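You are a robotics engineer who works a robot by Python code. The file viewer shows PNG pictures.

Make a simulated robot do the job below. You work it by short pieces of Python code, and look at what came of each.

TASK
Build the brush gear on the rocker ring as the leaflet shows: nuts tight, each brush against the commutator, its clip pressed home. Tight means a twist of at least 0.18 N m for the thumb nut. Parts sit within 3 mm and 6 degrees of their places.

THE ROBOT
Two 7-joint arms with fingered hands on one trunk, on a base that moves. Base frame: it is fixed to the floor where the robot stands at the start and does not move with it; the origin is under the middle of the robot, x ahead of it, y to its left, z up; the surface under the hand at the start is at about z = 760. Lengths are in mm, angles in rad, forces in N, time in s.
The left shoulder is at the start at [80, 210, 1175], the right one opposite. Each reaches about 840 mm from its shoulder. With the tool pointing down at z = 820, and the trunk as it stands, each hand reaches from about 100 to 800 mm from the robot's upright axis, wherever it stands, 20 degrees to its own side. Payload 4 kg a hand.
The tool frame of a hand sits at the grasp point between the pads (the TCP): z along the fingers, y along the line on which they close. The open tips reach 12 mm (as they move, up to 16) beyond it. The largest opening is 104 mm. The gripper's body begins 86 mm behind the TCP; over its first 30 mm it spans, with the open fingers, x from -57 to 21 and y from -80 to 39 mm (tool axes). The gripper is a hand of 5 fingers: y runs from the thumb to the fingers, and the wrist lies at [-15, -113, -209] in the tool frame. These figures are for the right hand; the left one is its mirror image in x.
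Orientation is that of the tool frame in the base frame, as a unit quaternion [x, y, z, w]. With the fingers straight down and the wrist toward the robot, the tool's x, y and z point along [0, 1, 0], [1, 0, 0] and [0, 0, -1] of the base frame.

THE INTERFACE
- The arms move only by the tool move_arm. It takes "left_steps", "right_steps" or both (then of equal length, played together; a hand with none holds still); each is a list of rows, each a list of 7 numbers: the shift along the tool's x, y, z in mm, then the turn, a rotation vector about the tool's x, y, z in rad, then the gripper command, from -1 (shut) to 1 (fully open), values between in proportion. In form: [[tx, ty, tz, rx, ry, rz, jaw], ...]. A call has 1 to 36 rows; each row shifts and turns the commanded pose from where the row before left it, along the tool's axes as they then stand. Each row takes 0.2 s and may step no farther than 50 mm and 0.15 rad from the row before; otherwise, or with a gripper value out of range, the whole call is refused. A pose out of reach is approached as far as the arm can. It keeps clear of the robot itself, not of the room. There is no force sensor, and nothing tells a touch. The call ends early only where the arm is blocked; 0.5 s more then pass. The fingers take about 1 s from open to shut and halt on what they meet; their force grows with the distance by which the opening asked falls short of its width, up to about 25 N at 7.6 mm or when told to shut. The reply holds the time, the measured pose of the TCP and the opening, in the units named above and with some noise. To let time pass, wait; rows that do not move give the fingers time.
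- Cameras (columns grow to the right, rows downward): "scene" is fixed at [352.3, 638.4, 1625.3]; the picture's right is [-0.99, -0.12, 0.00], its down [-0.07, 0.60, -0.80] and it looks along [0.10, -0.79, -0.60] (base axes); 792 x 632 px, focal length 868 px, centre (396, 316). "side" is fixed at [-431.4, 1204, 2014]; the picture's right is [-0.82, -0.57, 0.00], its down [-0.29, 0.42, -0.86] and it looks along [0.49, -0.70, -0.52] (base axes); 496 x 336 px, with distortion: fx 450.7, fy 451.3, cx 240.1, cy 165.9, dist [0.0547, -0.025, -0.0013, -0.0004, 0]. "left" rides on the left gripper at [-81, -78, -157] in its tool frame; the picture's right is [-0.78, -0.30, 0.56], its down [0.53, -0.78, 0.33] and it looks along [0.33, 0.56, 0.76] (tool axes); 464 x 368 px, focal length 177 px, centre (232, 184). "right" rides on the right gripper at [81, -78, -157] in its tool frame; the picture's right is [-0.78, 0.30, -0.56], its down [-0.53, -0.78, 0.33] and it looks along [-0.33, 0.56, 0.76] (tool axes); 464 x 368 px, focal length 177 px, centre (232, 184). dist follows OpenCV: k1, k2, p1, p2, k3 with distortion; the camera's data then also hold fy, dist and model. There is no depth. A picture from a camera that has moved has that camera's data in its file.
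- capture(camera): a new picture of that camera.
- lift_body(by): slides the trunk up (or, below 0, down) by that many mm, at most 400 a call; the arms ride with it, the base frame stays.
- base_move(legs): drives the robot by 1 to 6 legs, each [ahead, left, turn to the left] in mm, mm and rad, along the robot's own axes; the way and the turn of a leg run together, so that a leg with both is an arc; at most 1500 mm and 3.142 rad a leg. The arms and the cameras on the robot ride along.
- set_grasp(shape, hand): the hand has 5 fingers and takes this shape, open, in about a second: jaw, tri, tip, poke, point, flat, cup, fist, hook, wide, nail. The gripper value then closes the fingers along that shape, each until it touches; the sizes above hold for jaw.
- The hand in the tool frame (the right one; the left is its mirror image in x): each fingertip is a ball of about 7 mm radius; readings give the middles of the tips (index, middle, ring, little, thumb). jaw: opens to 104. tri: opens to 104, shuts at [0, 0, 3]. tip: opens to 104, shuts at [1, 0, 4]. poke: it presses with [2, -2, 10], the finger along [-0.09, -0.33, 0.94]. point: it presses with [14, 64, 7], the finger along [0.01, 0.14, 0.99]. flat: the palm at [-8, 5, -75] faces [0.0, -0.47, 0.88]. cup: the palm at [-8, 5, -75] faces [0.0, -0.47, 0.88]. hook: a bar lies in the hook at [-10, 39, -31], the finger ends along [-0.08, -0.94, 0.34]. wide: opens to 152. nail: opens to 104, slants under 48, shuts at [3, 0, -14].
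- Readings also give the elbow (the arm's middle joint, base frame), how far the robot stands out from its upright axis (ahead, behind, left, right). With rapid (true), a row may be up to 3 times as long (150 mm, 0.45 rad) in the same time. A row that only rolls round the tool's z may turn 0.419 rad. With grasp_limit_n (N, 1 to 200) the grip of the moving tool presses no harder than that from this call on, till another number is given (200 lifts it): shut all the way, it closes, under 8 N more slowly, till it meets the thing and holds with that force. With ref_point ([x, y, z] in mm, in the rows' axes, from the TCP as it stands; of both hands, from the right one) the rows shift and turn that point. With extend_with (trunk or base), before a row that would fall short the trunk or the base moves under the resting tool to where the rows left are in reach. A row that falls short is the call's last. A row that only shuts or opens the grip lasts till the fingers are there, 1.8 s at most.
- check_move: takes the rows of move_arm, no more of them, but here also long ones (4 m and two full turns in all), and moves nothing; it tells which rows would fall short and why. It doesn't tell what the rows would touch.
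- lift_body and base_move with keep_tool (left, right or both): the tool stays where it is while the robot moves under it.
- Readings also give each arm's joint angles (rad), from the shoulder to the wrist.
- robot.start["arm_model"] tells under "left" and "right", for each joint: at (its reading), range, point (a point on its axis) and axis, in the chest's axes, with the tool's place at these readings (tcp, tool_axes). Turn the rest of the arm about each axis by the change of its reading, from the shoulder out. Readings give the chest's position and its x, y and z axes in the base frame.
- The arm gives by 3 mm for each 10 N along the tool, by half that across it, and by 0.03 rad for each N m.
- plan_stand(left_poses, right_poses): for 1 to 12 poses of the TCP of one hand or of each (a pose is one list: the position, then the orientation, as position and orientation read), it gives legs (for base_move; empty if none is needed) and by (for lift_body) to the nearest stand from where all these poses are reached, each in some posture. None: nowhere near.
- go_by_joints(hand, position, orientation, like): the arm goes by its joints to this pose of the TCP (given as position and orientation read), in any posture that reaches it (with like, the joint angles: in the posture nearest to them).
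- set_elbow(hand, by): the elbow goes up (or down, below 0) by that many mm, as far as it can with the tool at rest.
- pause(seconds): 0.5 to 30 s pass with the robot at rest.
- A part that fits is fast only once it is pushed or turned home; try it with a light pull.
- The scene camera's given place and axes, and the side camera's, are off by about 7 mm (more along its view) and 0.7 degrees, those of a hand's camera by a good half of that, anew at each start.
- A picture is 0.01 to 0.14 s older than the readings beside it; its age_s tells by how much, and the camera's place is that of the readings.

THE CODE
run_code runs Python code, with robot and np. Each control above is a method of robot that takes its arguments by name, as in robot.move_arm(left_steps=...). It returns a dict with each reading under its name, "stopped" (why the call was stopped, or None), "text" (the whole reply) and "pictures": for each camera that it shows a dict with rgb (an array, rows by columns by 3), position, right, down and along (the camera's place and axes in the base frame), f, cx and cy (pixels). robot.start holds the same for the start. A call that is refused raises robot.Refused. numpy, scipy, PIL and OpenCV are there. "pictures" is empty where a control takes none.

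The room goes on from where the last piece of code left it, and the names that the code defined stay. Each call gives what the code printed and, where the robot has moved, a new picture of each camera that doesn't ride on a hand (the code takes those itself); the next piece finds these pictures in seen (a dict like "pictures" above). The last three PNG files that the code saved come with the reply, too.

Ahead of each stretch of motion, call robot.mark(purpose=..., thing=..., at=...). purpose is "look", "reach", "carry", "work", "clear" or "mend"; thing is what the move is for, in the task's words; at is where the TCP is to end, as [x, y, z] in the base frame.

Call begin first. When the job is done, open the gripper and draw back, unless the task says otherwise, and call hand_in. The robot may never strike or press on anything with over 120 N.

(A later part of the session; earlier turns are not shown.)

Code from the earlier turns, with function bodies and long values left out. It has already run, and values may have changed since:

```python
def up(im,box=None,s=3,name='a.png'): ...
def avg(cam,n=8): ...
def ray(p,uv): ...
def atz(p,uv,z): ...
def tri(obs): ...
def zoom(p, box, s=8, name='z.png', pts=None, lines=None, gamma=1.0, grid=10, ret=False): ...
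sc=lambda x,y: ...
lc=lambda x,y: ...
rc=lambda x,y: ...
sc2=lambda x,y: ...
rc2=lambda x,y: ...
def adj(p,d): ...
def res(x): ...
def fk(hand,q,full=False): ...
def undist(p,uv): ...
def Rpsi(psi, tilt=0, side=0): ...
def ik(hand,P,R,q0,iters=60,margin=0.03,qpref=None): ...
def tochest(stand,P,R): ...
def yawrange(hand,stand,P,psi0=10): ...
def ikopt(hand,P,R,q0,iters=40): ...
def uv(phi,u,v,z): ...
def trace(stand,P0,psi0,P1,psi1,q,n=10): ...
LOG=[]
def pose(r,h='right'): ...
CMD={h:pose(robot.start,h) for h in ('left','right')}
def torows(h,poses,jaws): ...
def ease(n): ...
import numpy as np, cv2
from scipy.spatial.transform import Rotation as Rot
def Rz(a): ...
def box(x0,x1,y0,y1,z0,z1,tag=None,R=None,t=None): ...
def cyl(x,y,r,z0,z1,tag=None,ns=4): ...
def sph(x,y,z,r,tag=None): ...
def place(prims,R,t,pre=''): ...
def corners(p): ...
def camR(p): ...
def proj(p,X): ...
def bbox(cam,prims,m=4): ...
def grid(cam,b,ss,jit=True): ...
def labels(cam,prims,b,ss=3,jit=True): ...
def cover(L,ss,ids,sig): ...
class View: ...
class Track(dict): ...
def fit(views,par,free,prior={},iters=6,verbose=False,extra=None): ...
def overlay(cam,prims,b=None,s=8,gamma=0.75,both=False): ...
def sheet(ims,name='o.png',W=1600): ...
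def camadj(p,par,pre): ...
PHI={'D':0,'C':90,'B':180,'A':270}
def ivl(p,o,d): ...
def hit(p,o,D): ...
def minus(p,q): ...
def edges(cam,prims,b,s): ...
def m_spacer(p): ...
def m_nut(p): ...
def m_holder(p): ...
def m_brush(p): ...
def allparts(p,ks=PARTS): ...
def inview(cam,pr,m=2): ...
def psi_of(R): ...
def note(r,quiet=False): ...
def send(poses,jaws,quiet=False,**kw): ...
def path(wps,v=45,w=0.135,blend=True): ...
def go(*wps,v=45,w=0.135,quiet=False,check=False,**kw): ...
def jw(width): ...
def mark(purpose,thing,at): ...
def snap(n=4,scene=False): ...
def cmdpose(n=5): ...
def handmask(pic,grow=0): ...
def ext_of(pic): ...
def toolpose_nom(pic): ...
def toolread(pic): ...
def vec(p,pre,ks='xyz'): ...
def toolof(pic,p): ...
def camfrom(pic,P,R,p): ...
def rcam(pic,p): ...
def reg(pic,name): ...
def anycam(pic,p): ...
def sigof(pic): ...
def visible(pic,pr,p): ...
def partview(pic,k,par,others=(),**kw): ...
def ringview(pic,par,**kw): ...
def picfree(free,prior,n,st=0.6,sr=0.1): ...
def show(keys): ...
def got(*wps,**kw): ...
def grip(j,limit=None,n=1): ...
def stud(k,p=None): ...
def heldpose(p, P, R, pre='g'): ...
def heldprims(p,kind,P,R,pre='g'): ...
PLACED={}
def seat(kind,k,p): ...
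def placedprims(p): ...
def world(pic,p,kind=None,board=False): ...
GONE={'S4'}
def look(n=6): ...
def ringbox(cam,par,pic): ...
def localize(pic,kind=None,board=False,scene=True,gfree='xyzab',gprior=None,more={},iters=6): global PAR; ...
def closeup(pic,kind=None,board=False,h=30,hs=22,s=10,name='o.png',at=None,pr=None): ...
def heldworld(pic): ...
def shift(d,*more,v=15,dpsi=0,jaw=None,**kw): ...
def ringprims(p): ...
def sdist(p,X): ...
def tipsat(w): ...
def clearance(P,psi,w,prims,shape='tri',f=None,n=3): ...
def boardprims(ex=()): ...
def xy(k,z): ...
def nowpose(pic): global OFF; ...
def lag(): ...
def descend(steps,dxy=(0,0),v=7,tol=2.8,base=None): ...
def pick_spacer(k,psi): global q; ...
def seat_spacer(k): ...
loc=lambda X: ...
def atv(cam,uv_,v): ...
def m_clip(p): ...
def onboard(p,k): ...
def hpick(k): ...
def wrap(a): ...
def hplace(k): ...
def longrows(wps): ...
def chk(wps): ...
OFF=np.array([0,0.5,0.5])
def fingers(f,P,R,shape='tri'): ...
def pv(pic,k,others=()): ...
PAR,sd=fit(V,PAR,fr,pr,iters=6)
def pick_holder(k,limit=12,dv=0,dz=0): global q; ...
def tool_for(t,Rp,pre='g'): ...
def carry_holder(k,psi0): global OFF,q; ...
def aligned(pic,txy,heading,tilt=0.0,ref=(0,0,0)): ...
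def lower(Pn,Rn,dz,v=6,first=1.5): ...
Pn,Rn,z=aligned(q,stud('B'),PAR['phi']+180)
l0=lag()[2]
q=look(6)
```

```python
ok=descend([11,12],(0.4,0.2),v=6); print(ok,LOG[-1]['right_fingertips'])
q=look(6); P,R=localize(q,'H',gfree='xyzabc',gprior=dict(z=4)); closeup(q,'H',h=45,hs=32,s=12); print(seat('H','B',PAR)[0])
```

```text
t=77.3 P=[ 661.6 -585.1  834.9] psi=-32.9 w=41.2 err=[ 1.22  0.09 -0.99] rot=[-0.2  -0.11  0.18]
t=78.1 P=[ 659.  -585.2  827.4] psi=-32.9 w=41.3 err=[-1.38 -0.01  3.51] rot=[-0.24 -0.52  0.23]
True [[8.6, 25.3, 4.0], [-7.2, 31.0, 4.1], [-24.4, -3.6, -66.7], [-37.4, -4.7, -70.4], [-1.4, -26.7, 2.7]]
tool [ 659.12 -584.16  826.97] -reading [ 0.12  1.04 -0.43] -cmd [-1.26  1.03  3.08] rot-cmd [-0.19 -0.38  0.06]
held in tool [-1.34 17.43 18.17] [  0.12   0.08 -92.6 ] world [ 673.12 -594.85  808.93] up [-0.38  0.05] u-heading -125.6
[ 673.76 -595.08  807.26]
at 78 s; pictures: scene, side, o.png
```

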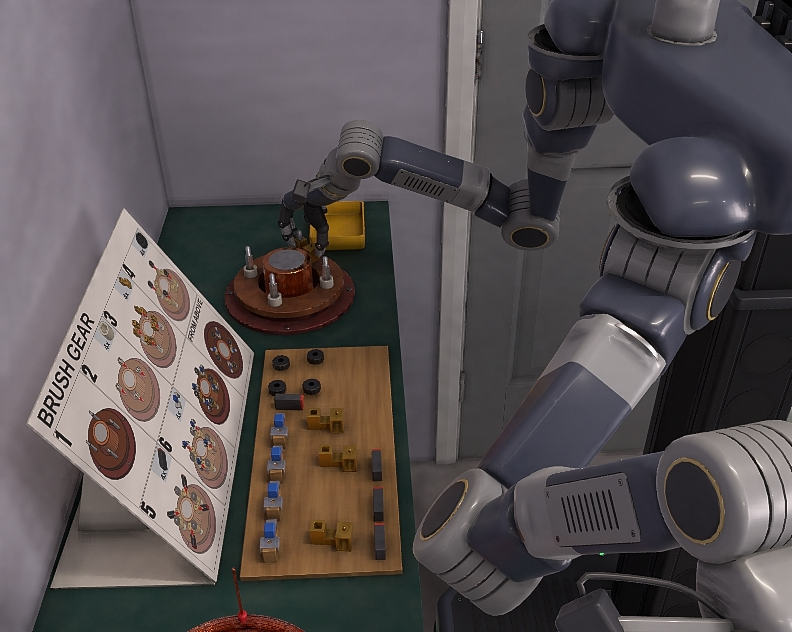

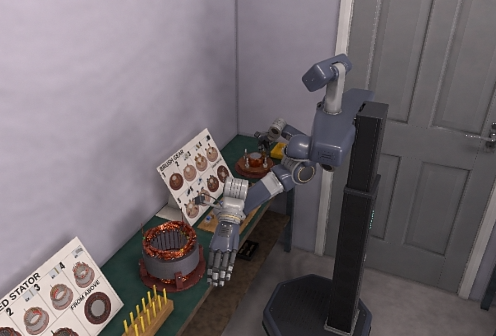

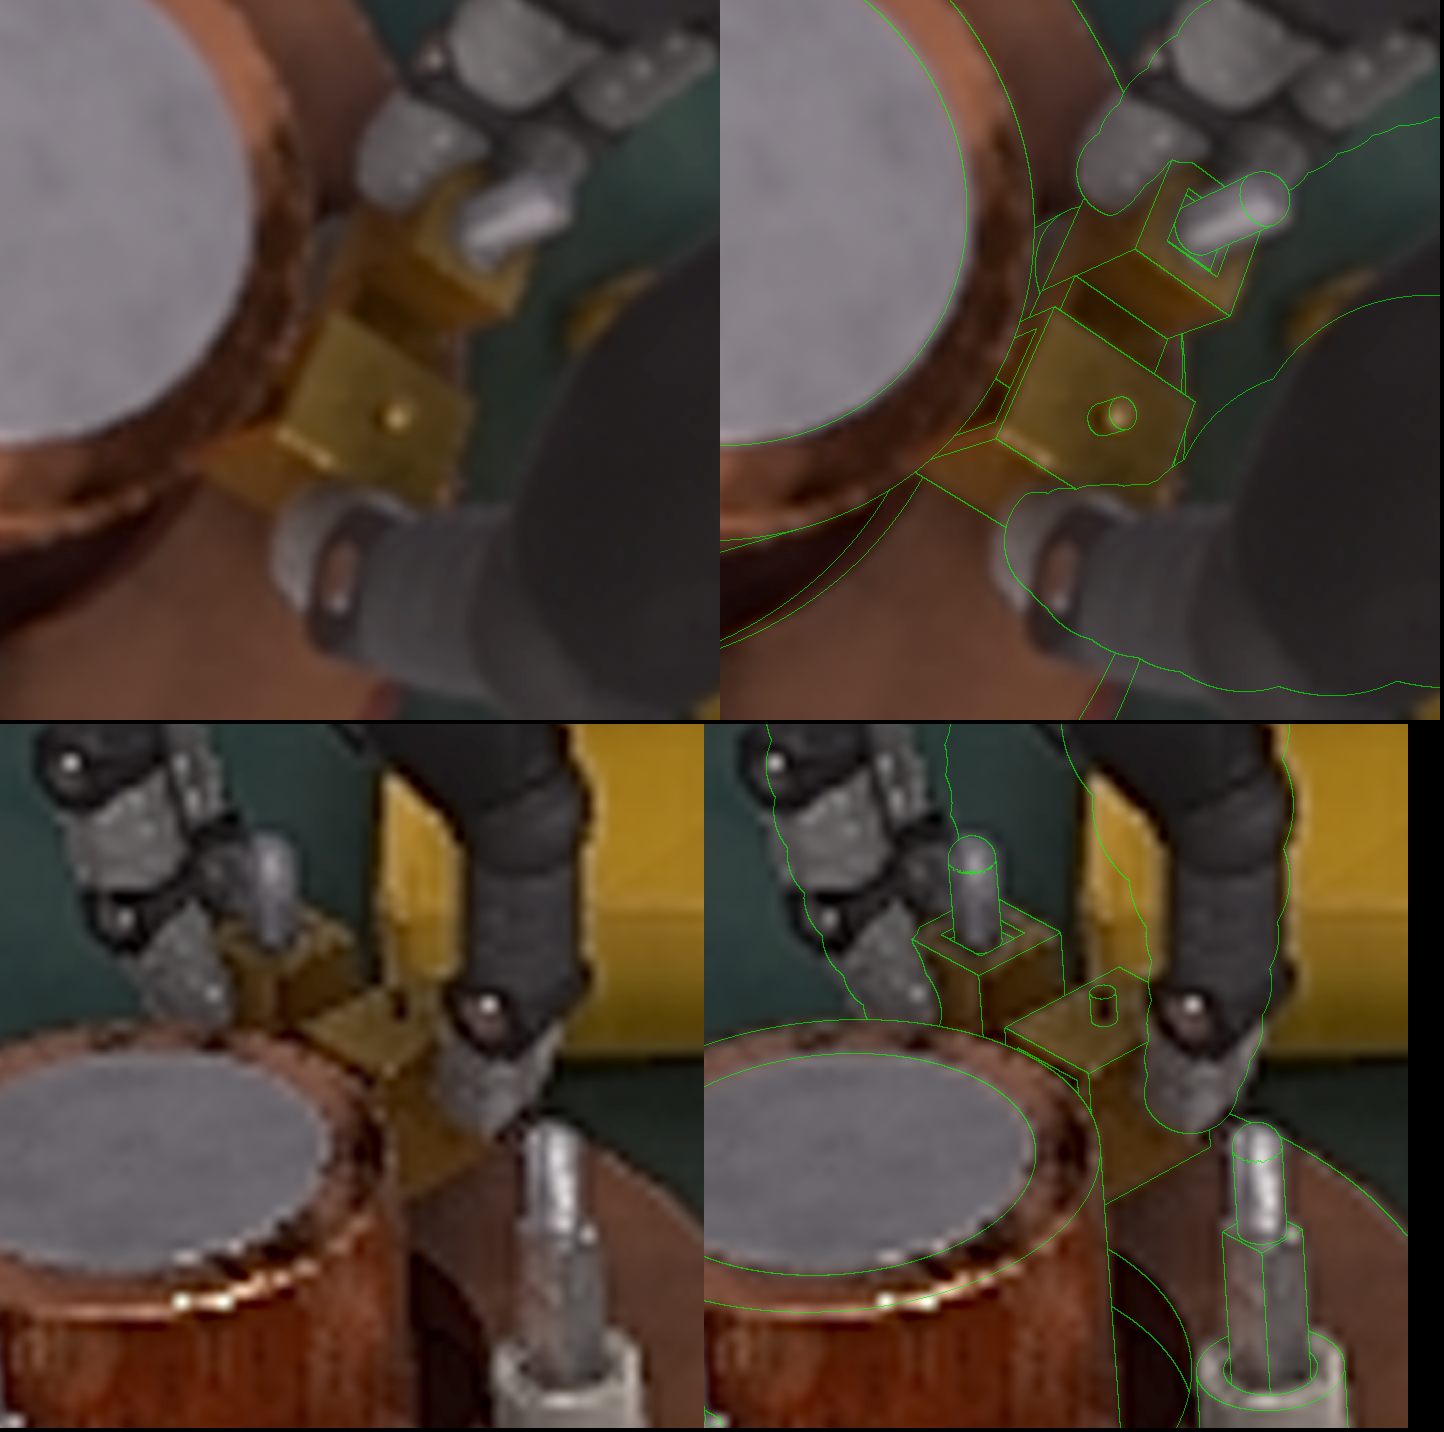

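```python
HG=np.array([1.2,-16.5,19.])
def release_to_holder(placed,k,via,dv=0,w=58):
    global q,OFF
    PLACED[('H',placed)]=1
    P,R=nowpose(q); psi0=psi_of(R); mark('clear','brush holder',P+[0,0,45]); 
    go((CMD['right'][0]+[0,0,2],None,jw(58),2))
    T,psi=hpick(k); T=T+Rpsi(psi)@[0,dv,0]; mark('reach','brush holder',T); OFF=np.array([-0.5,0.8,-1.])
    r=got(([P[0],P[1],874],psi0,jw(58),30),(via,(psi0+psi)/2,jw(w)),(T+[0,0,60],psi,None),(T+[0,0,30],psi,None,20),(T+[0,0,20],psi,None,8),check=True); print(r['right_elbow'],r['right_joint angles'])
    q=look(6); P,R=localize(q,board=True); print(T); return P,R
P,R=release_to_holder('B','H1',[570,-330,876]); closeup(q,None,True,h=60,hs=45,s=8,name='a.png')
def ringshot(pic,name='o.png',s=8,pr=None):
    sheet([overlay(anycam(pic,PAR),pr or ringprims(PAR)+placedprims(PAR),(225,215,355,320),s,gamma=.7)],name)
ringshot(q['scene'])
```

```text
t=78.7 P=[ 660.1 -584.6  825.5] psi=-32.9 w=45.2 err=[-0.28  0.59 -0.39] rot=[0.   0.   0.23]
t=83.1 P=[513.  -25.9 810.4] psi=2.8 w=56.9 err=[-1.82  0.21 -0.34] rot=[-0.    0.16 -0.01]
[434.9, -341.9, 970.4] [-0.508, 0.838, -1.054, 1.239, 0.058, -1.695, 1.518]
tool [512.34 -26.24 811.49] -reading [-0.66 -0.34  1.09] -cmd [-2.48 -0.13  0.75] rot-cmd [-0.15  0.16 -0.06]
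[514.32 -25.31 789.74]
at 83 s; pictures: scene, side, a.png, o.png
```

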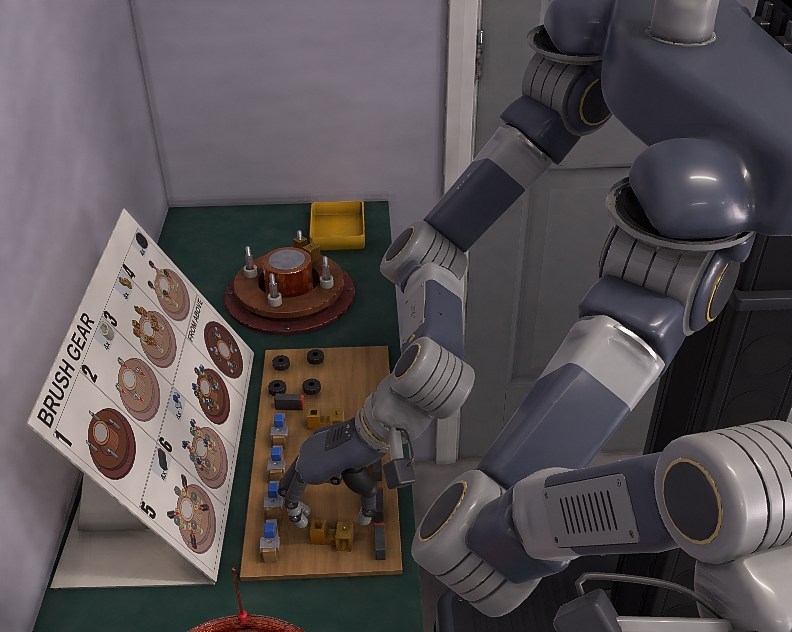

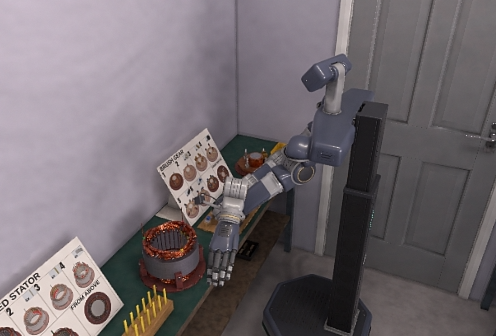

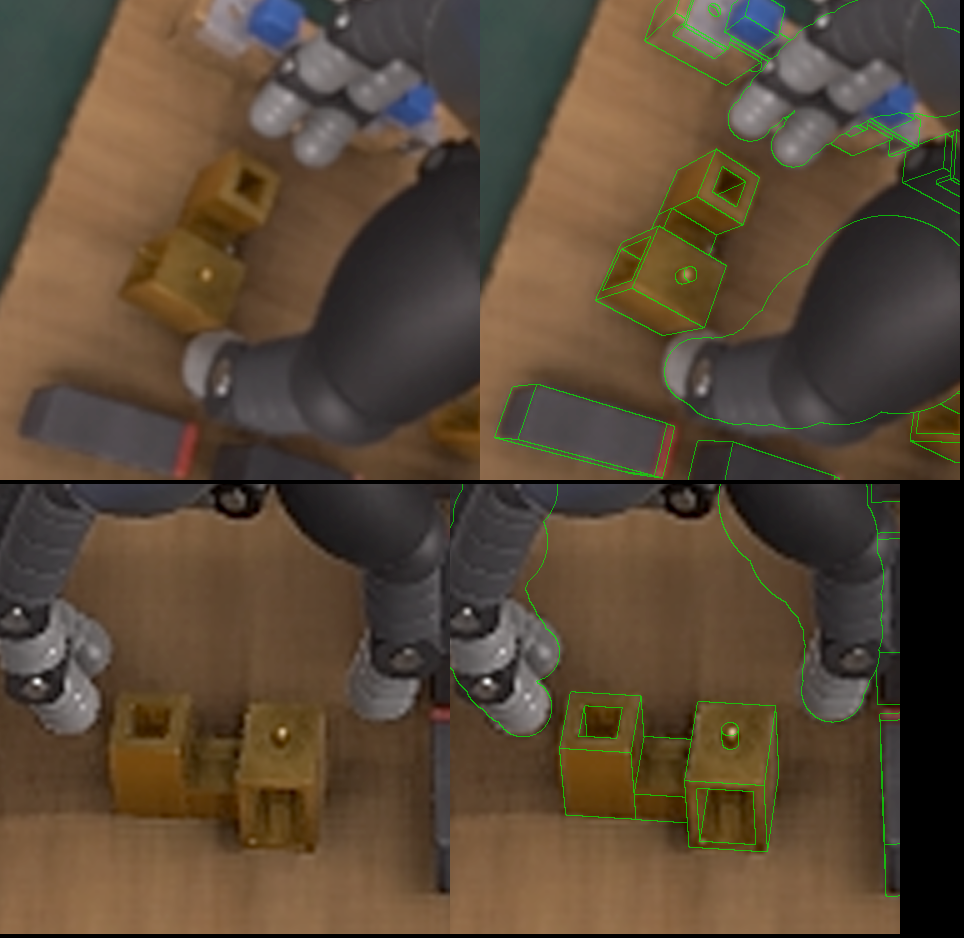

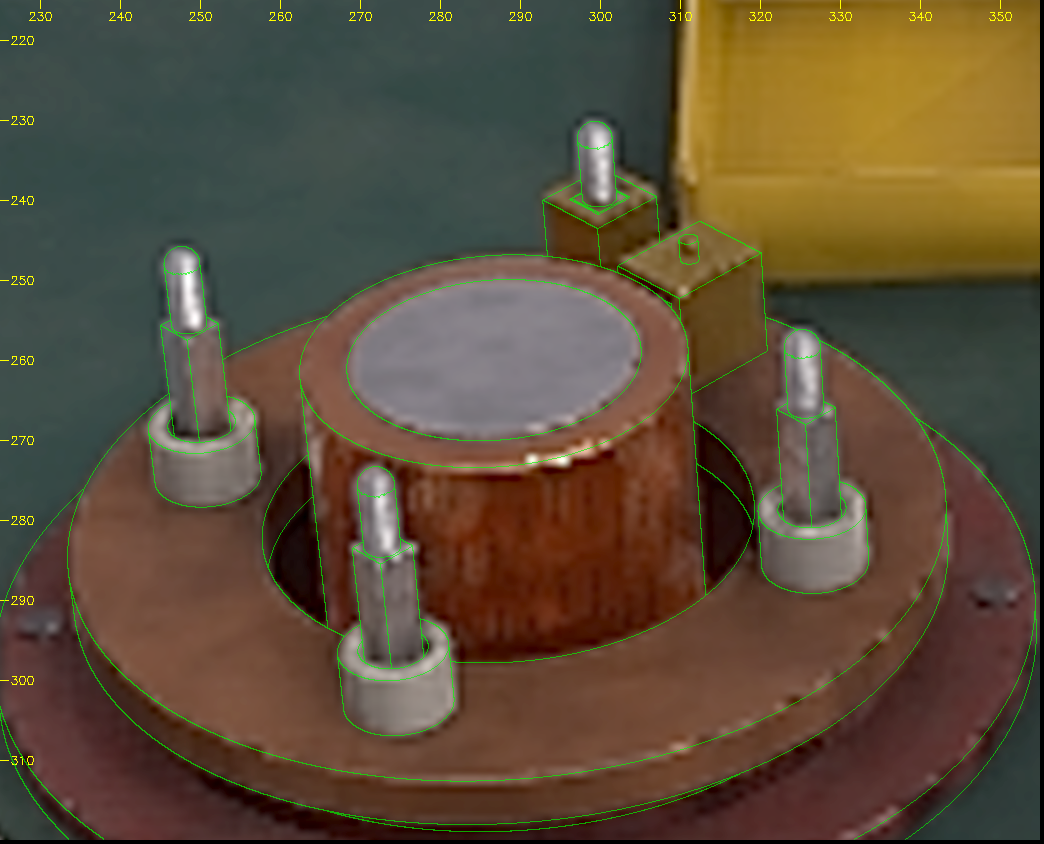

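```python
P,R=pick_holder('H1'); closeup(q,'H',True,h=45,hs=32,s=8,name='a.png')
assert 38<LOG[-1]['right_width']<48
carry_holder('A',psi_of(CMD['right'][1]))
P,R=localize(q,'H',gfree='xyzabc'); print(stud('A'),wrap(PAR['phi']+270)); closeup(q,'H',h=45,hs=32,s=12)
```

```text
t=84.2 P=[515.1 -25.  788.1] psi=2.8 w=56.9 err=[-1.7   0.18 -0.88] rot=[-0.    0.16 -0.07]
t=85.7 P=[515.2 -24.9 788.3] psi=2.8 w=43.3 err=[-1.6   0.28 -0.68] rot=[-0.    0.16 -0.07]
[[8.3, 28.1, 3.8], [-8.5, 28.7, 4.3], [-25.7, -6.8, -61.0], [-35.5, -8.5, -67.2], [-0.2, -30.1, 2.5]]
tool [514.54 -25.18 788.83] -reading [-0.66 -0.28  0.53] -cmd [-2.26 -0.   -0.15] rot-cmd [-0.03  0.09 -0.19]
expected [ 1.13 16.3  18.07] -89.87232530368287
tool [514.41 -25.17 788.92] -reading [-0.79 -0.27  0.62] -cmd [-2.39  0.01 -0.06] rot-cmd [-0.03  0.12 -0.19]
held in tool [ 0.79 15.63 17.89] [  0.22  -0.14 -90.12] world [529.94 -23.67 770.99] up [-0.01 -0.2 ] u-heading -87.5
t=90.2 P=[ 739.5 -550.7  870.9] psi=55.1 w=43.0 err=[ 0.04 -0.55 -2.39] rot=[ 0.08 -0.14 -0.18]
[[8.3, 28.1, 3.8], [-8.5, 28.7, 4.3], [-25.8, -3.7, -66.3], [-36.4, -5.1, -70.7], [-1.8, -29.4, 2.8]] [1.068, 0.99, -0.969, 1.168, 1.312, -1.414, -0.956]
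tool [ 740.4  -550.16  871.49] -reading [0.9  0.54 0.59] -cmd [ 0.94 -0.02 -1.8 ] rot-cmd [-0.05 -0.15 -0.05]
held in tool [ 0.03 15.92 19.09] [ -0.65   0.93 -89.41] world [ 749.51 -537.08  852.41] up [-0.16  1.19] u-heading -34.2
[ 748.01 -536.06    0.  ] -34.851412386585025
at 90 s; pictures: scene, side, a.png, o.png
```

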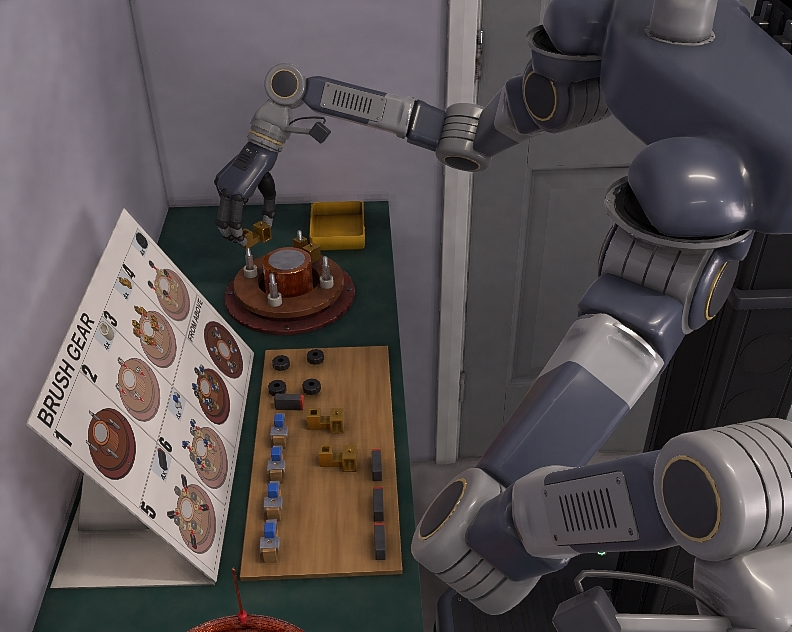

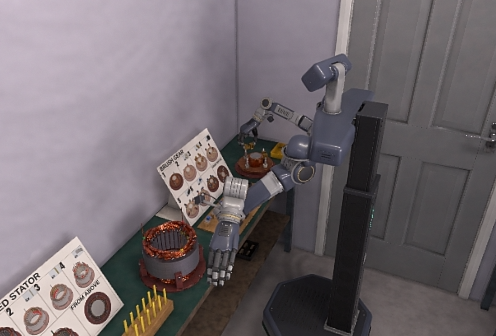

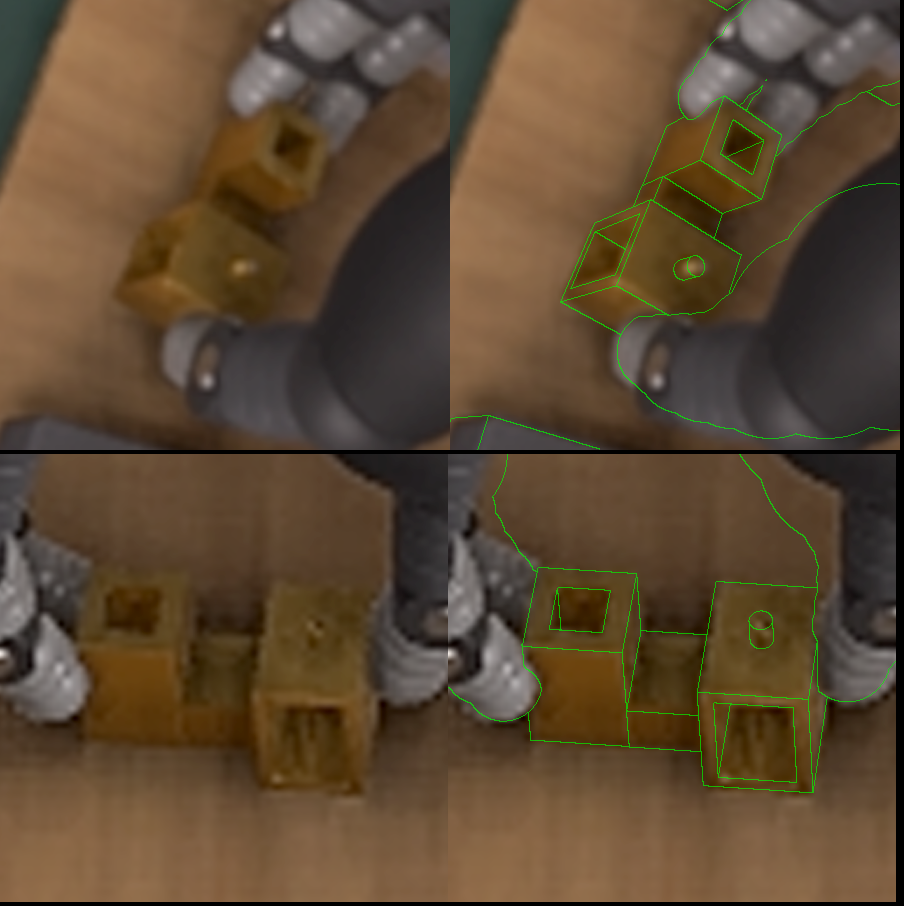

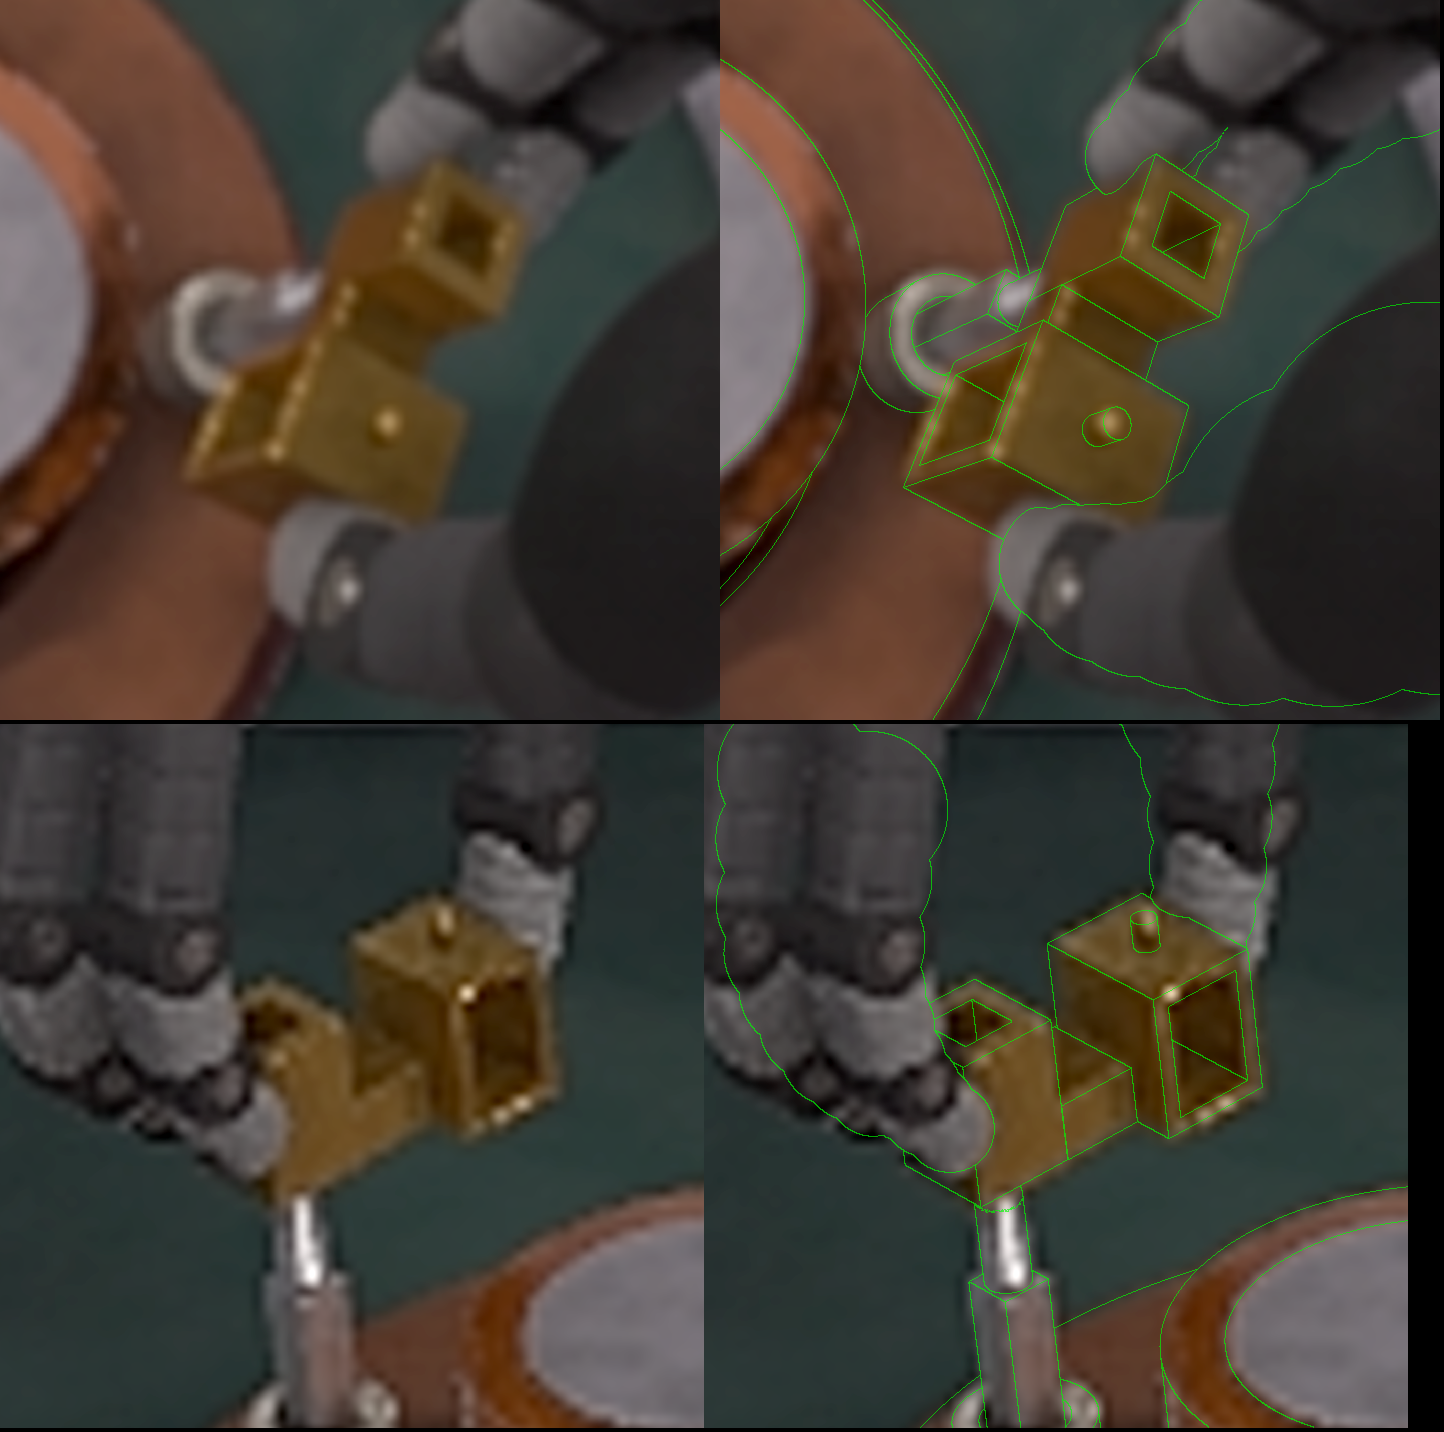

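```python
def insert_holder(k):
    global q
    Pn,Rn,z=aligned(q,stud(k),PAR['phi']+PHI[k],tilt=0.5,ref=(0,0,4)); z-=4; l0=min(lag()[2],0)*0.5
    go((Pn,Rn,None,1.5),(Pn-[0,0,z-843],Rn,None,5))
    ok=lag()[2]-l0<2.8
    if ok: shift([0,0,-16],v=5); ok=lag()[2]-l0<2.8
    q=look(6); localize(q,'H',gfree='xyzabc',gprior=dict(z=4)); return ok
def finish_holder(k):
    global q
    t,Rp=heldworld(q); d=(stud(k)-t)[:2]*0.5; dz=t[2]-808+2
    ok=descend([dz/2,dz/2],d,v=6)
    q=look(6); localize(q,'H',gfree='xyzabc',gprior=dict(z=4))
ok=insert_holder('A'); z=heldworld(q)[0][2]; print(ok,z)
if ok and z<830.5: finish_holder('A')
closeup(q,'H',h=45,hs=32,s=12)
```

```text
t=91.2 P=[ 738.5 -549.4  863.5] psi=54.6 w=43.0 err=[ 0.66 -0.14 -0.26] rot=[-0.09  0.01  0.01]
t=92.4 P=[ 736.6 -549.2  848.7] psi=54.6 w=41.6 err=[-1.24  0.06  0.94] rot=[-0.23 -0.07  0.01]
tool [ 737.58 -548.5   849.51] -reading [0.98 0.7  0.81] -cmd [-0.26  0.75  1.76] rot-cmd [-0.31 -0.21  0.05]
held in tool [-1.87 16.24 19.01] [  1.15   1.48 -93.75] world [ 748.55 -536.24  830.59] up [1.66 0.26] u-heading -39.1
True 830.5852297626337
at 92 s; pictures: scene, side, o.png
```

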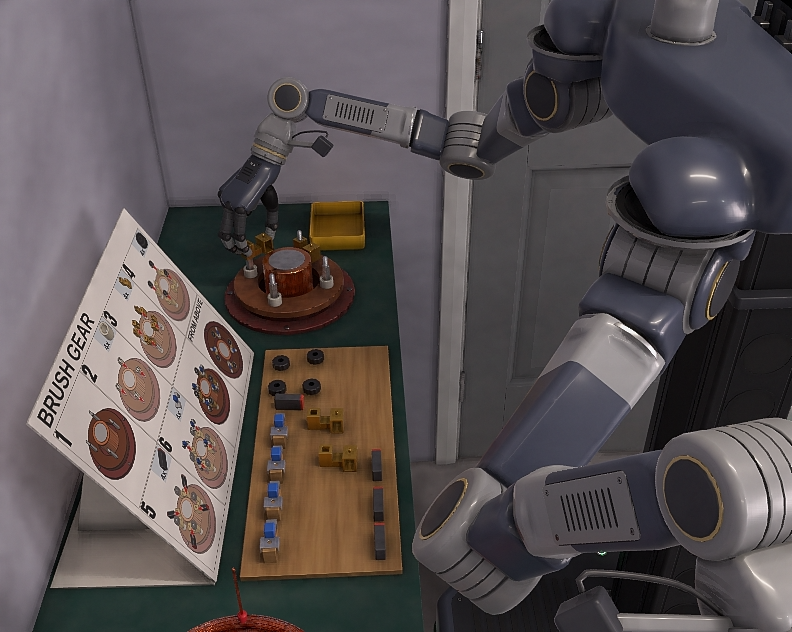

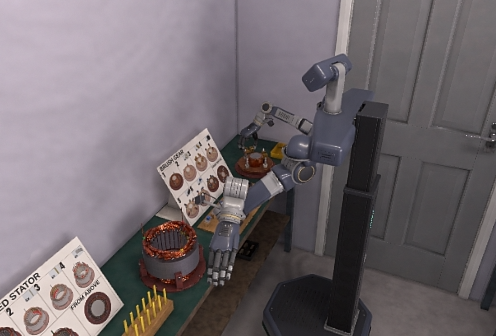

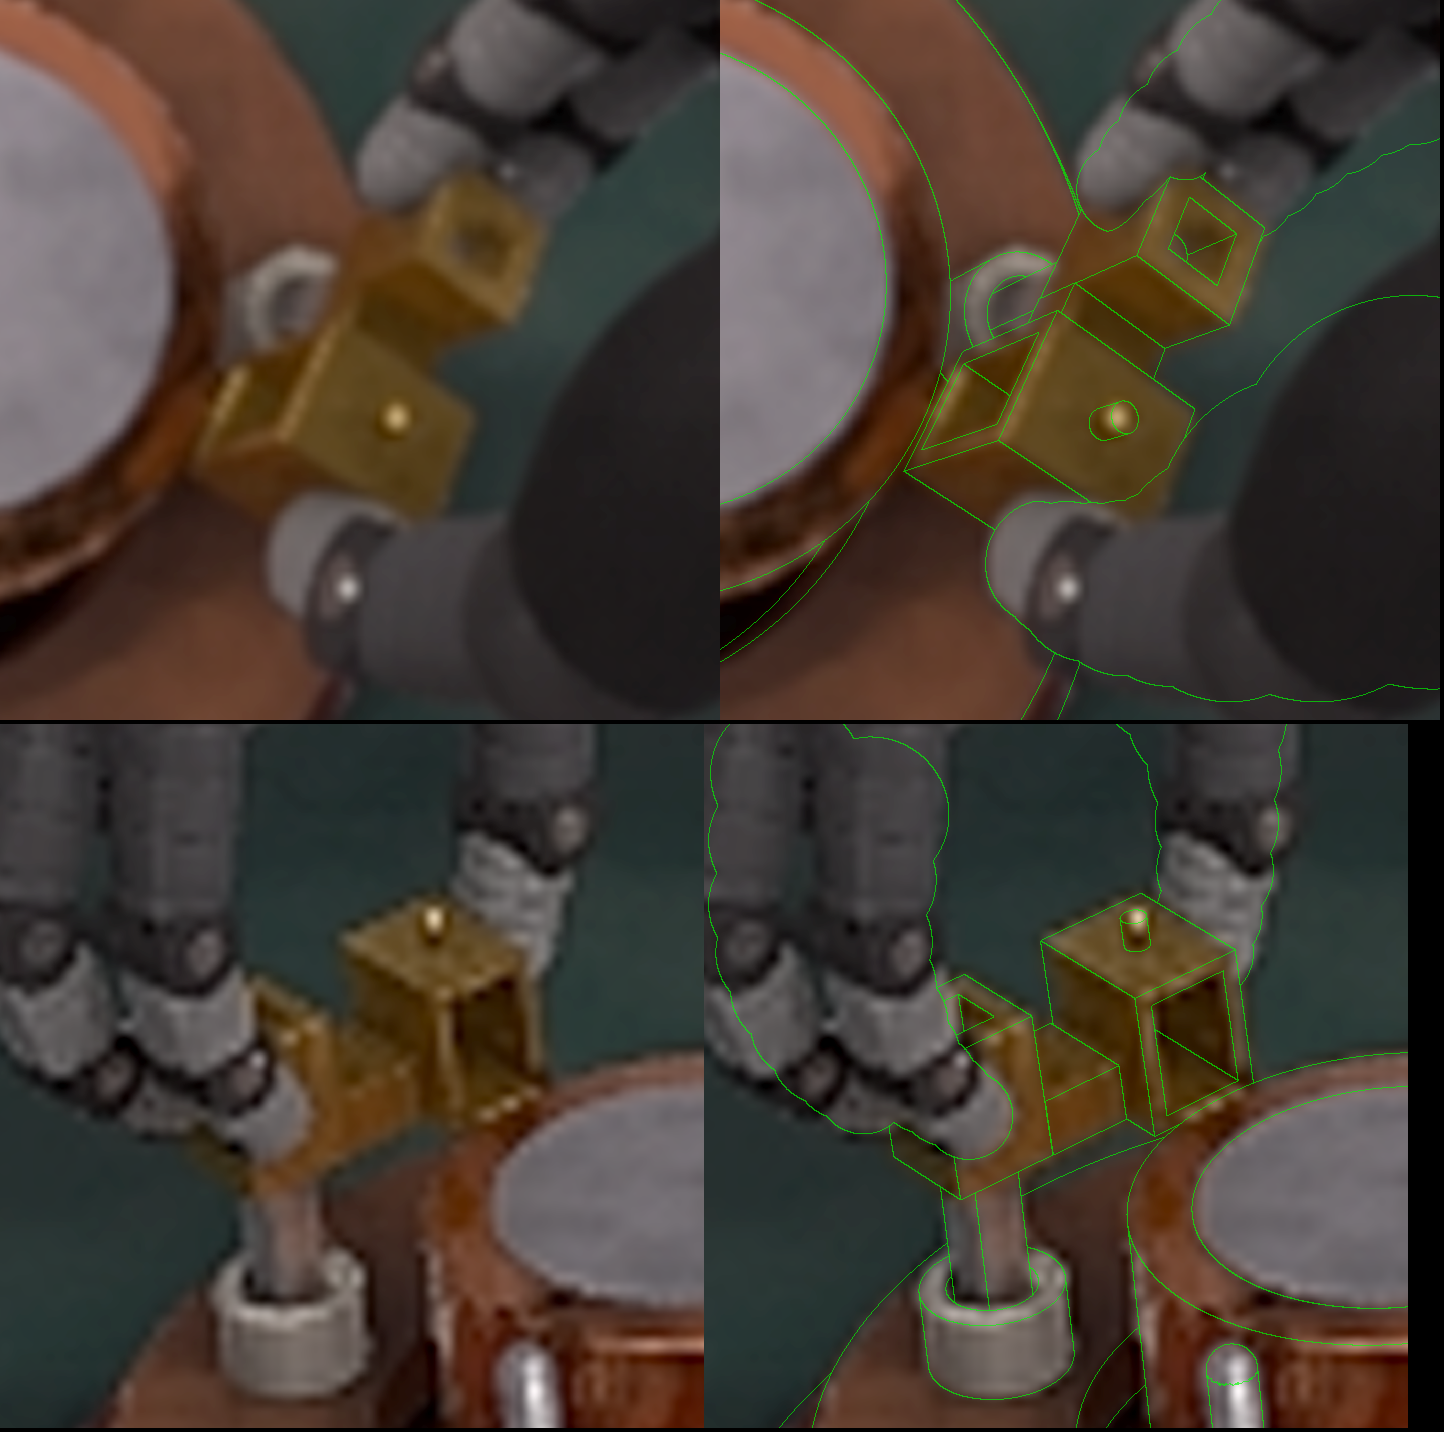

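```python
Pn,Rn,z=aligned(q,stud('A'),PAR['phi']+270,tilt=0.5,ref=(0,0,4))
go((Pn+[0,0,1],Rn,None,1.2),(Pn-[0,0,6],Rn,None,3.5)); print(LOG[-1]['right_fingertips'])
q=look(6); P,R=localize(q,'H',gfree='xyzabc',gprior=dict(z=4))
closeup(q,'H',h=45,hs=32,s=12)
```

```text
t=93.3 P=[ 737.7 -549.8  841.5] psi=59.0 w=42.0 err=[-0.22  0.12 -0.07] rot=[0.01 0.13 0.18]
[[9.0, 23.3, 2.9], [-9.2, 28.9, 4.4], [-25.8, -3.7, -66.3], [-36.4, -5.1, -70.7], [1.3, -29.8, 3.3]]
tool [ 738.39 -549.34  841.62] -reading [0.69 0.46 0.12] -cmd [0.47 0.59 0.06] rot-cmd [-0.09  0.07  0.17]
held in tool [-1.82 15.98 18.56] [ -0.81   0.57 -94.8 ] world [ 748.38 -536.35  823.33] up [-1.03  0.22] u-heading -35.8
at 93 s; pictures: scene, side, o.png
```

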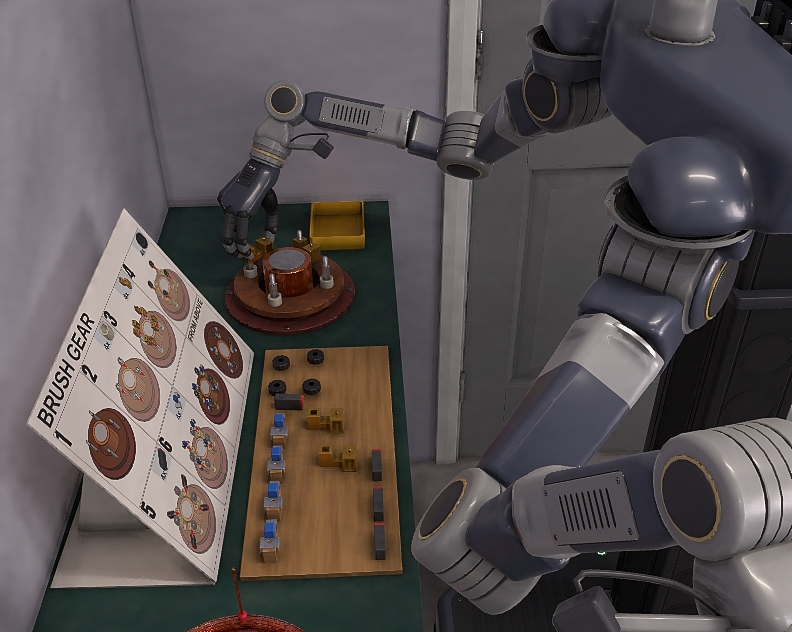

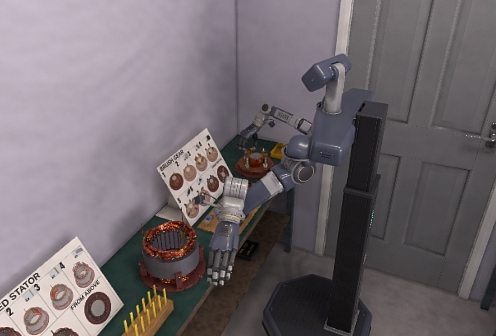

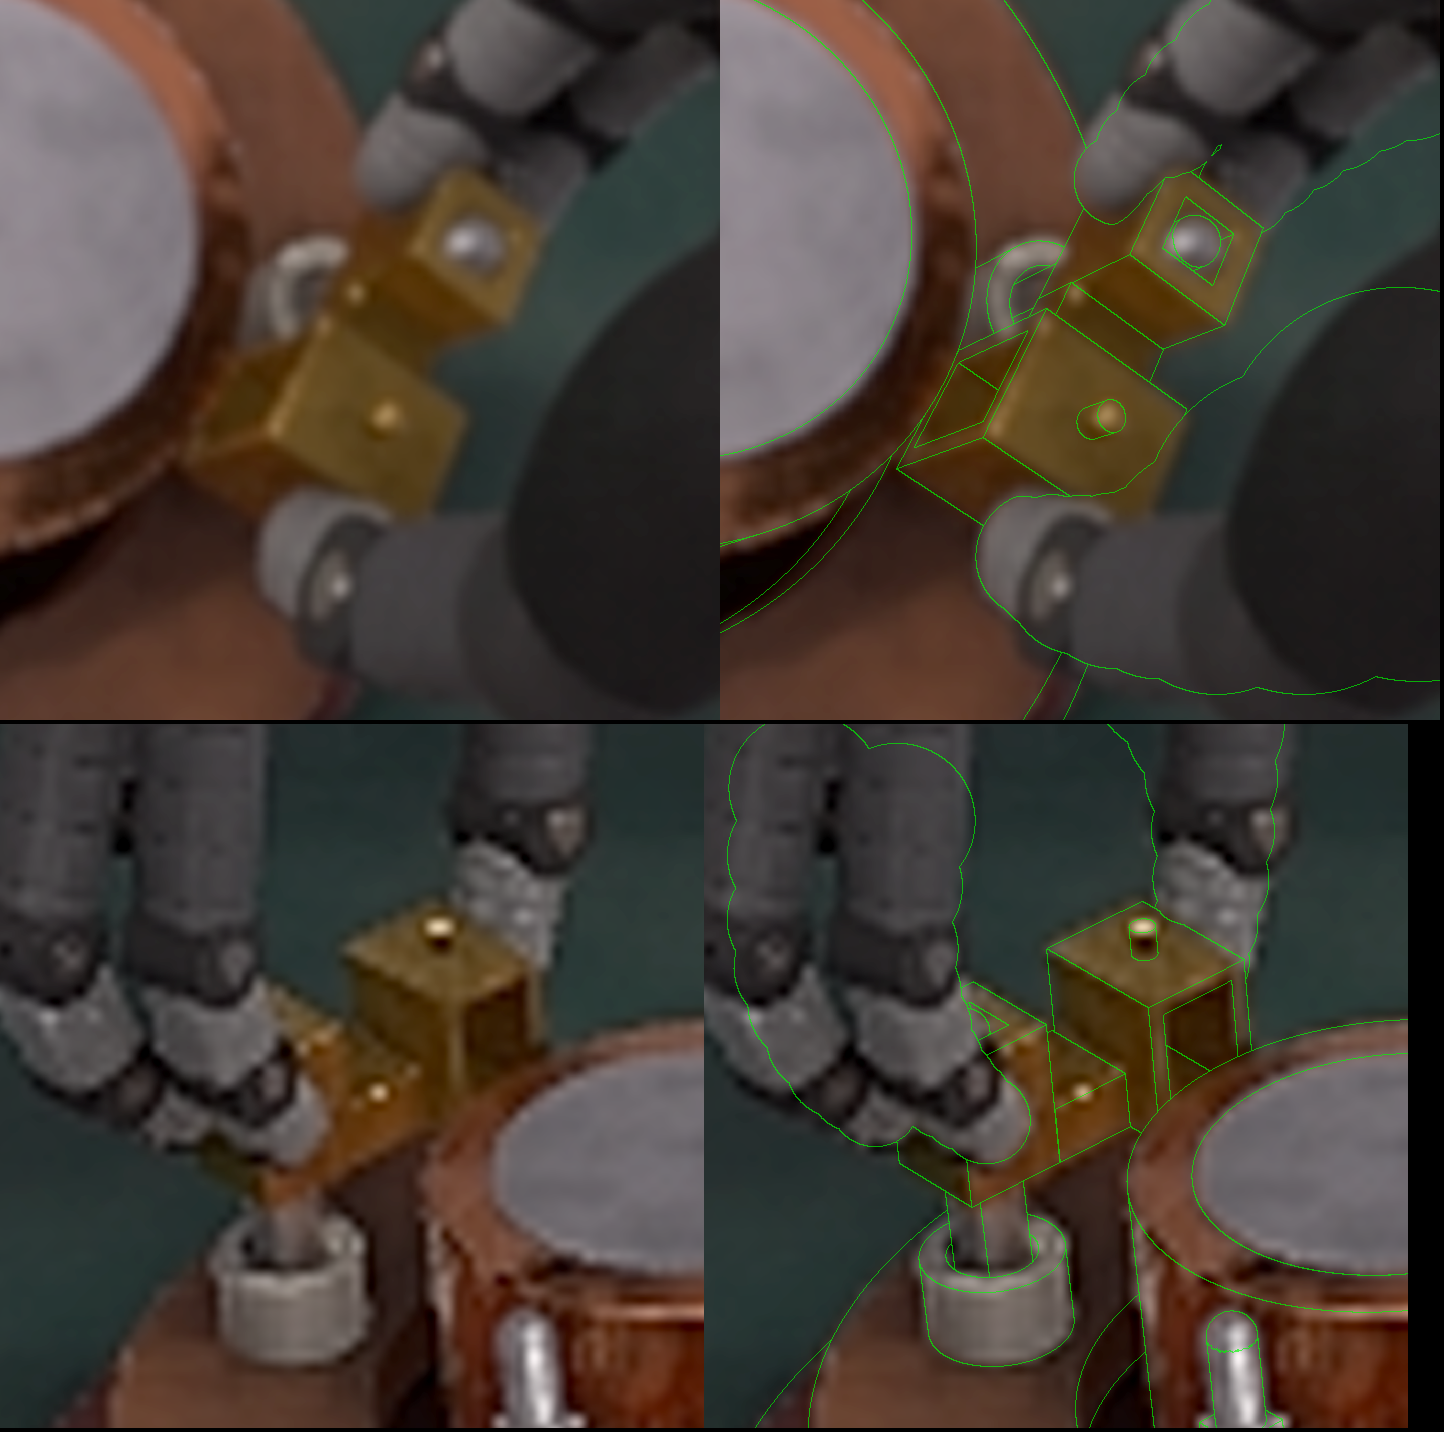

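```python
finish_holder('A'); closeup(q,'H',h=45,hs=32,s=8,name='a.png')
assert heldworld(q)[0][2]<810
HG=np.array([2.0,-16.5,19.])
def release_to_holder(placed,k,via,dv=0,w=58):
    global q,OFF
    PLACED[('H',placed)]=1
    P,R=nowpose(q); psi0=psi_of(R); mark('clear','brush holder',P+[0,0,45]); 
    grip(jw(57))
    T,psi=hpick(k); T=T+Rpsi(psi)@[0,dv,0]; mark('reach','brush holder',T); OFF=np.array([-1,0.5,-0.5])
    r=got(([P[0],P[1],876],psi0,jw(57),25),(via,(psi0+psi)/2,jw(w)),(T+[0,0,60],psi,None),(T+[0,0,36],psi,None,20),(T+[0,0,22],psi,None,8),check=True); print(r['right_elbow'],r['right_joint angles'])
    q=look(6); P,R=localize(q,board=True); print(T); return P,R
P,R=release_to_holder('A','H4',[620,-400,878],dv=-0.5,w=57); closeup(q,None,True,h=60,hs=45,s=10)
```

```text
t=94.1 P=[ 737.1 -550.1  834.9] psi=59.0 w=41.4 err=[-0.63 -0.32  2.  ] rot=[-0.13  0.05  0.18]
t=95.0 P=[ 737.4 -550.1  826.6] psi=59.0 w=41.9 err=[-0.33 -0.32  2.36] rot=[0.01 0.13 0.18]
tool [ 737.93 -549.2   826.75] -reading [0.53 0.9  0.15] -cmd [0.19 0.58 2.52] rot-cmd [-0.04 -0.08  0.1 ]
held in tool [-2.09 15.76 18.58] [ -1.06   1.14 -94.52] world [ 748.1  -536.54  808.47] up [-1.1   0.79] u-heading -35.6
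t=96.5 P=[ 736.9 -549.6  825.3] psi=59.1 w=57.1 err=[-0.83  0.18  1.06] rot=[-0.02  0.01  0.29]
t=99.9 P=[ 556.9 -218.7  813.7] psi=8.0 w=57.3 err=[-2.58  1.67  1.46] rot=[-0.01  0.16  0.28]
[363.4, -513.7, 896.3] [0.429, 0.412, -1.351, 1.876, -0.133, -1.599, 0.981]
tool [ 556.93 -219.04  813.28] -reading [ 0.03 -0.34 -0.42] -cmd [-2.56  1.33  1.04] rot-cmd [0.05 0.21 0.29]
[ 558.48 -219.87  789.74]
at 100 s; pictures: scene, side, a.png, o.png
```

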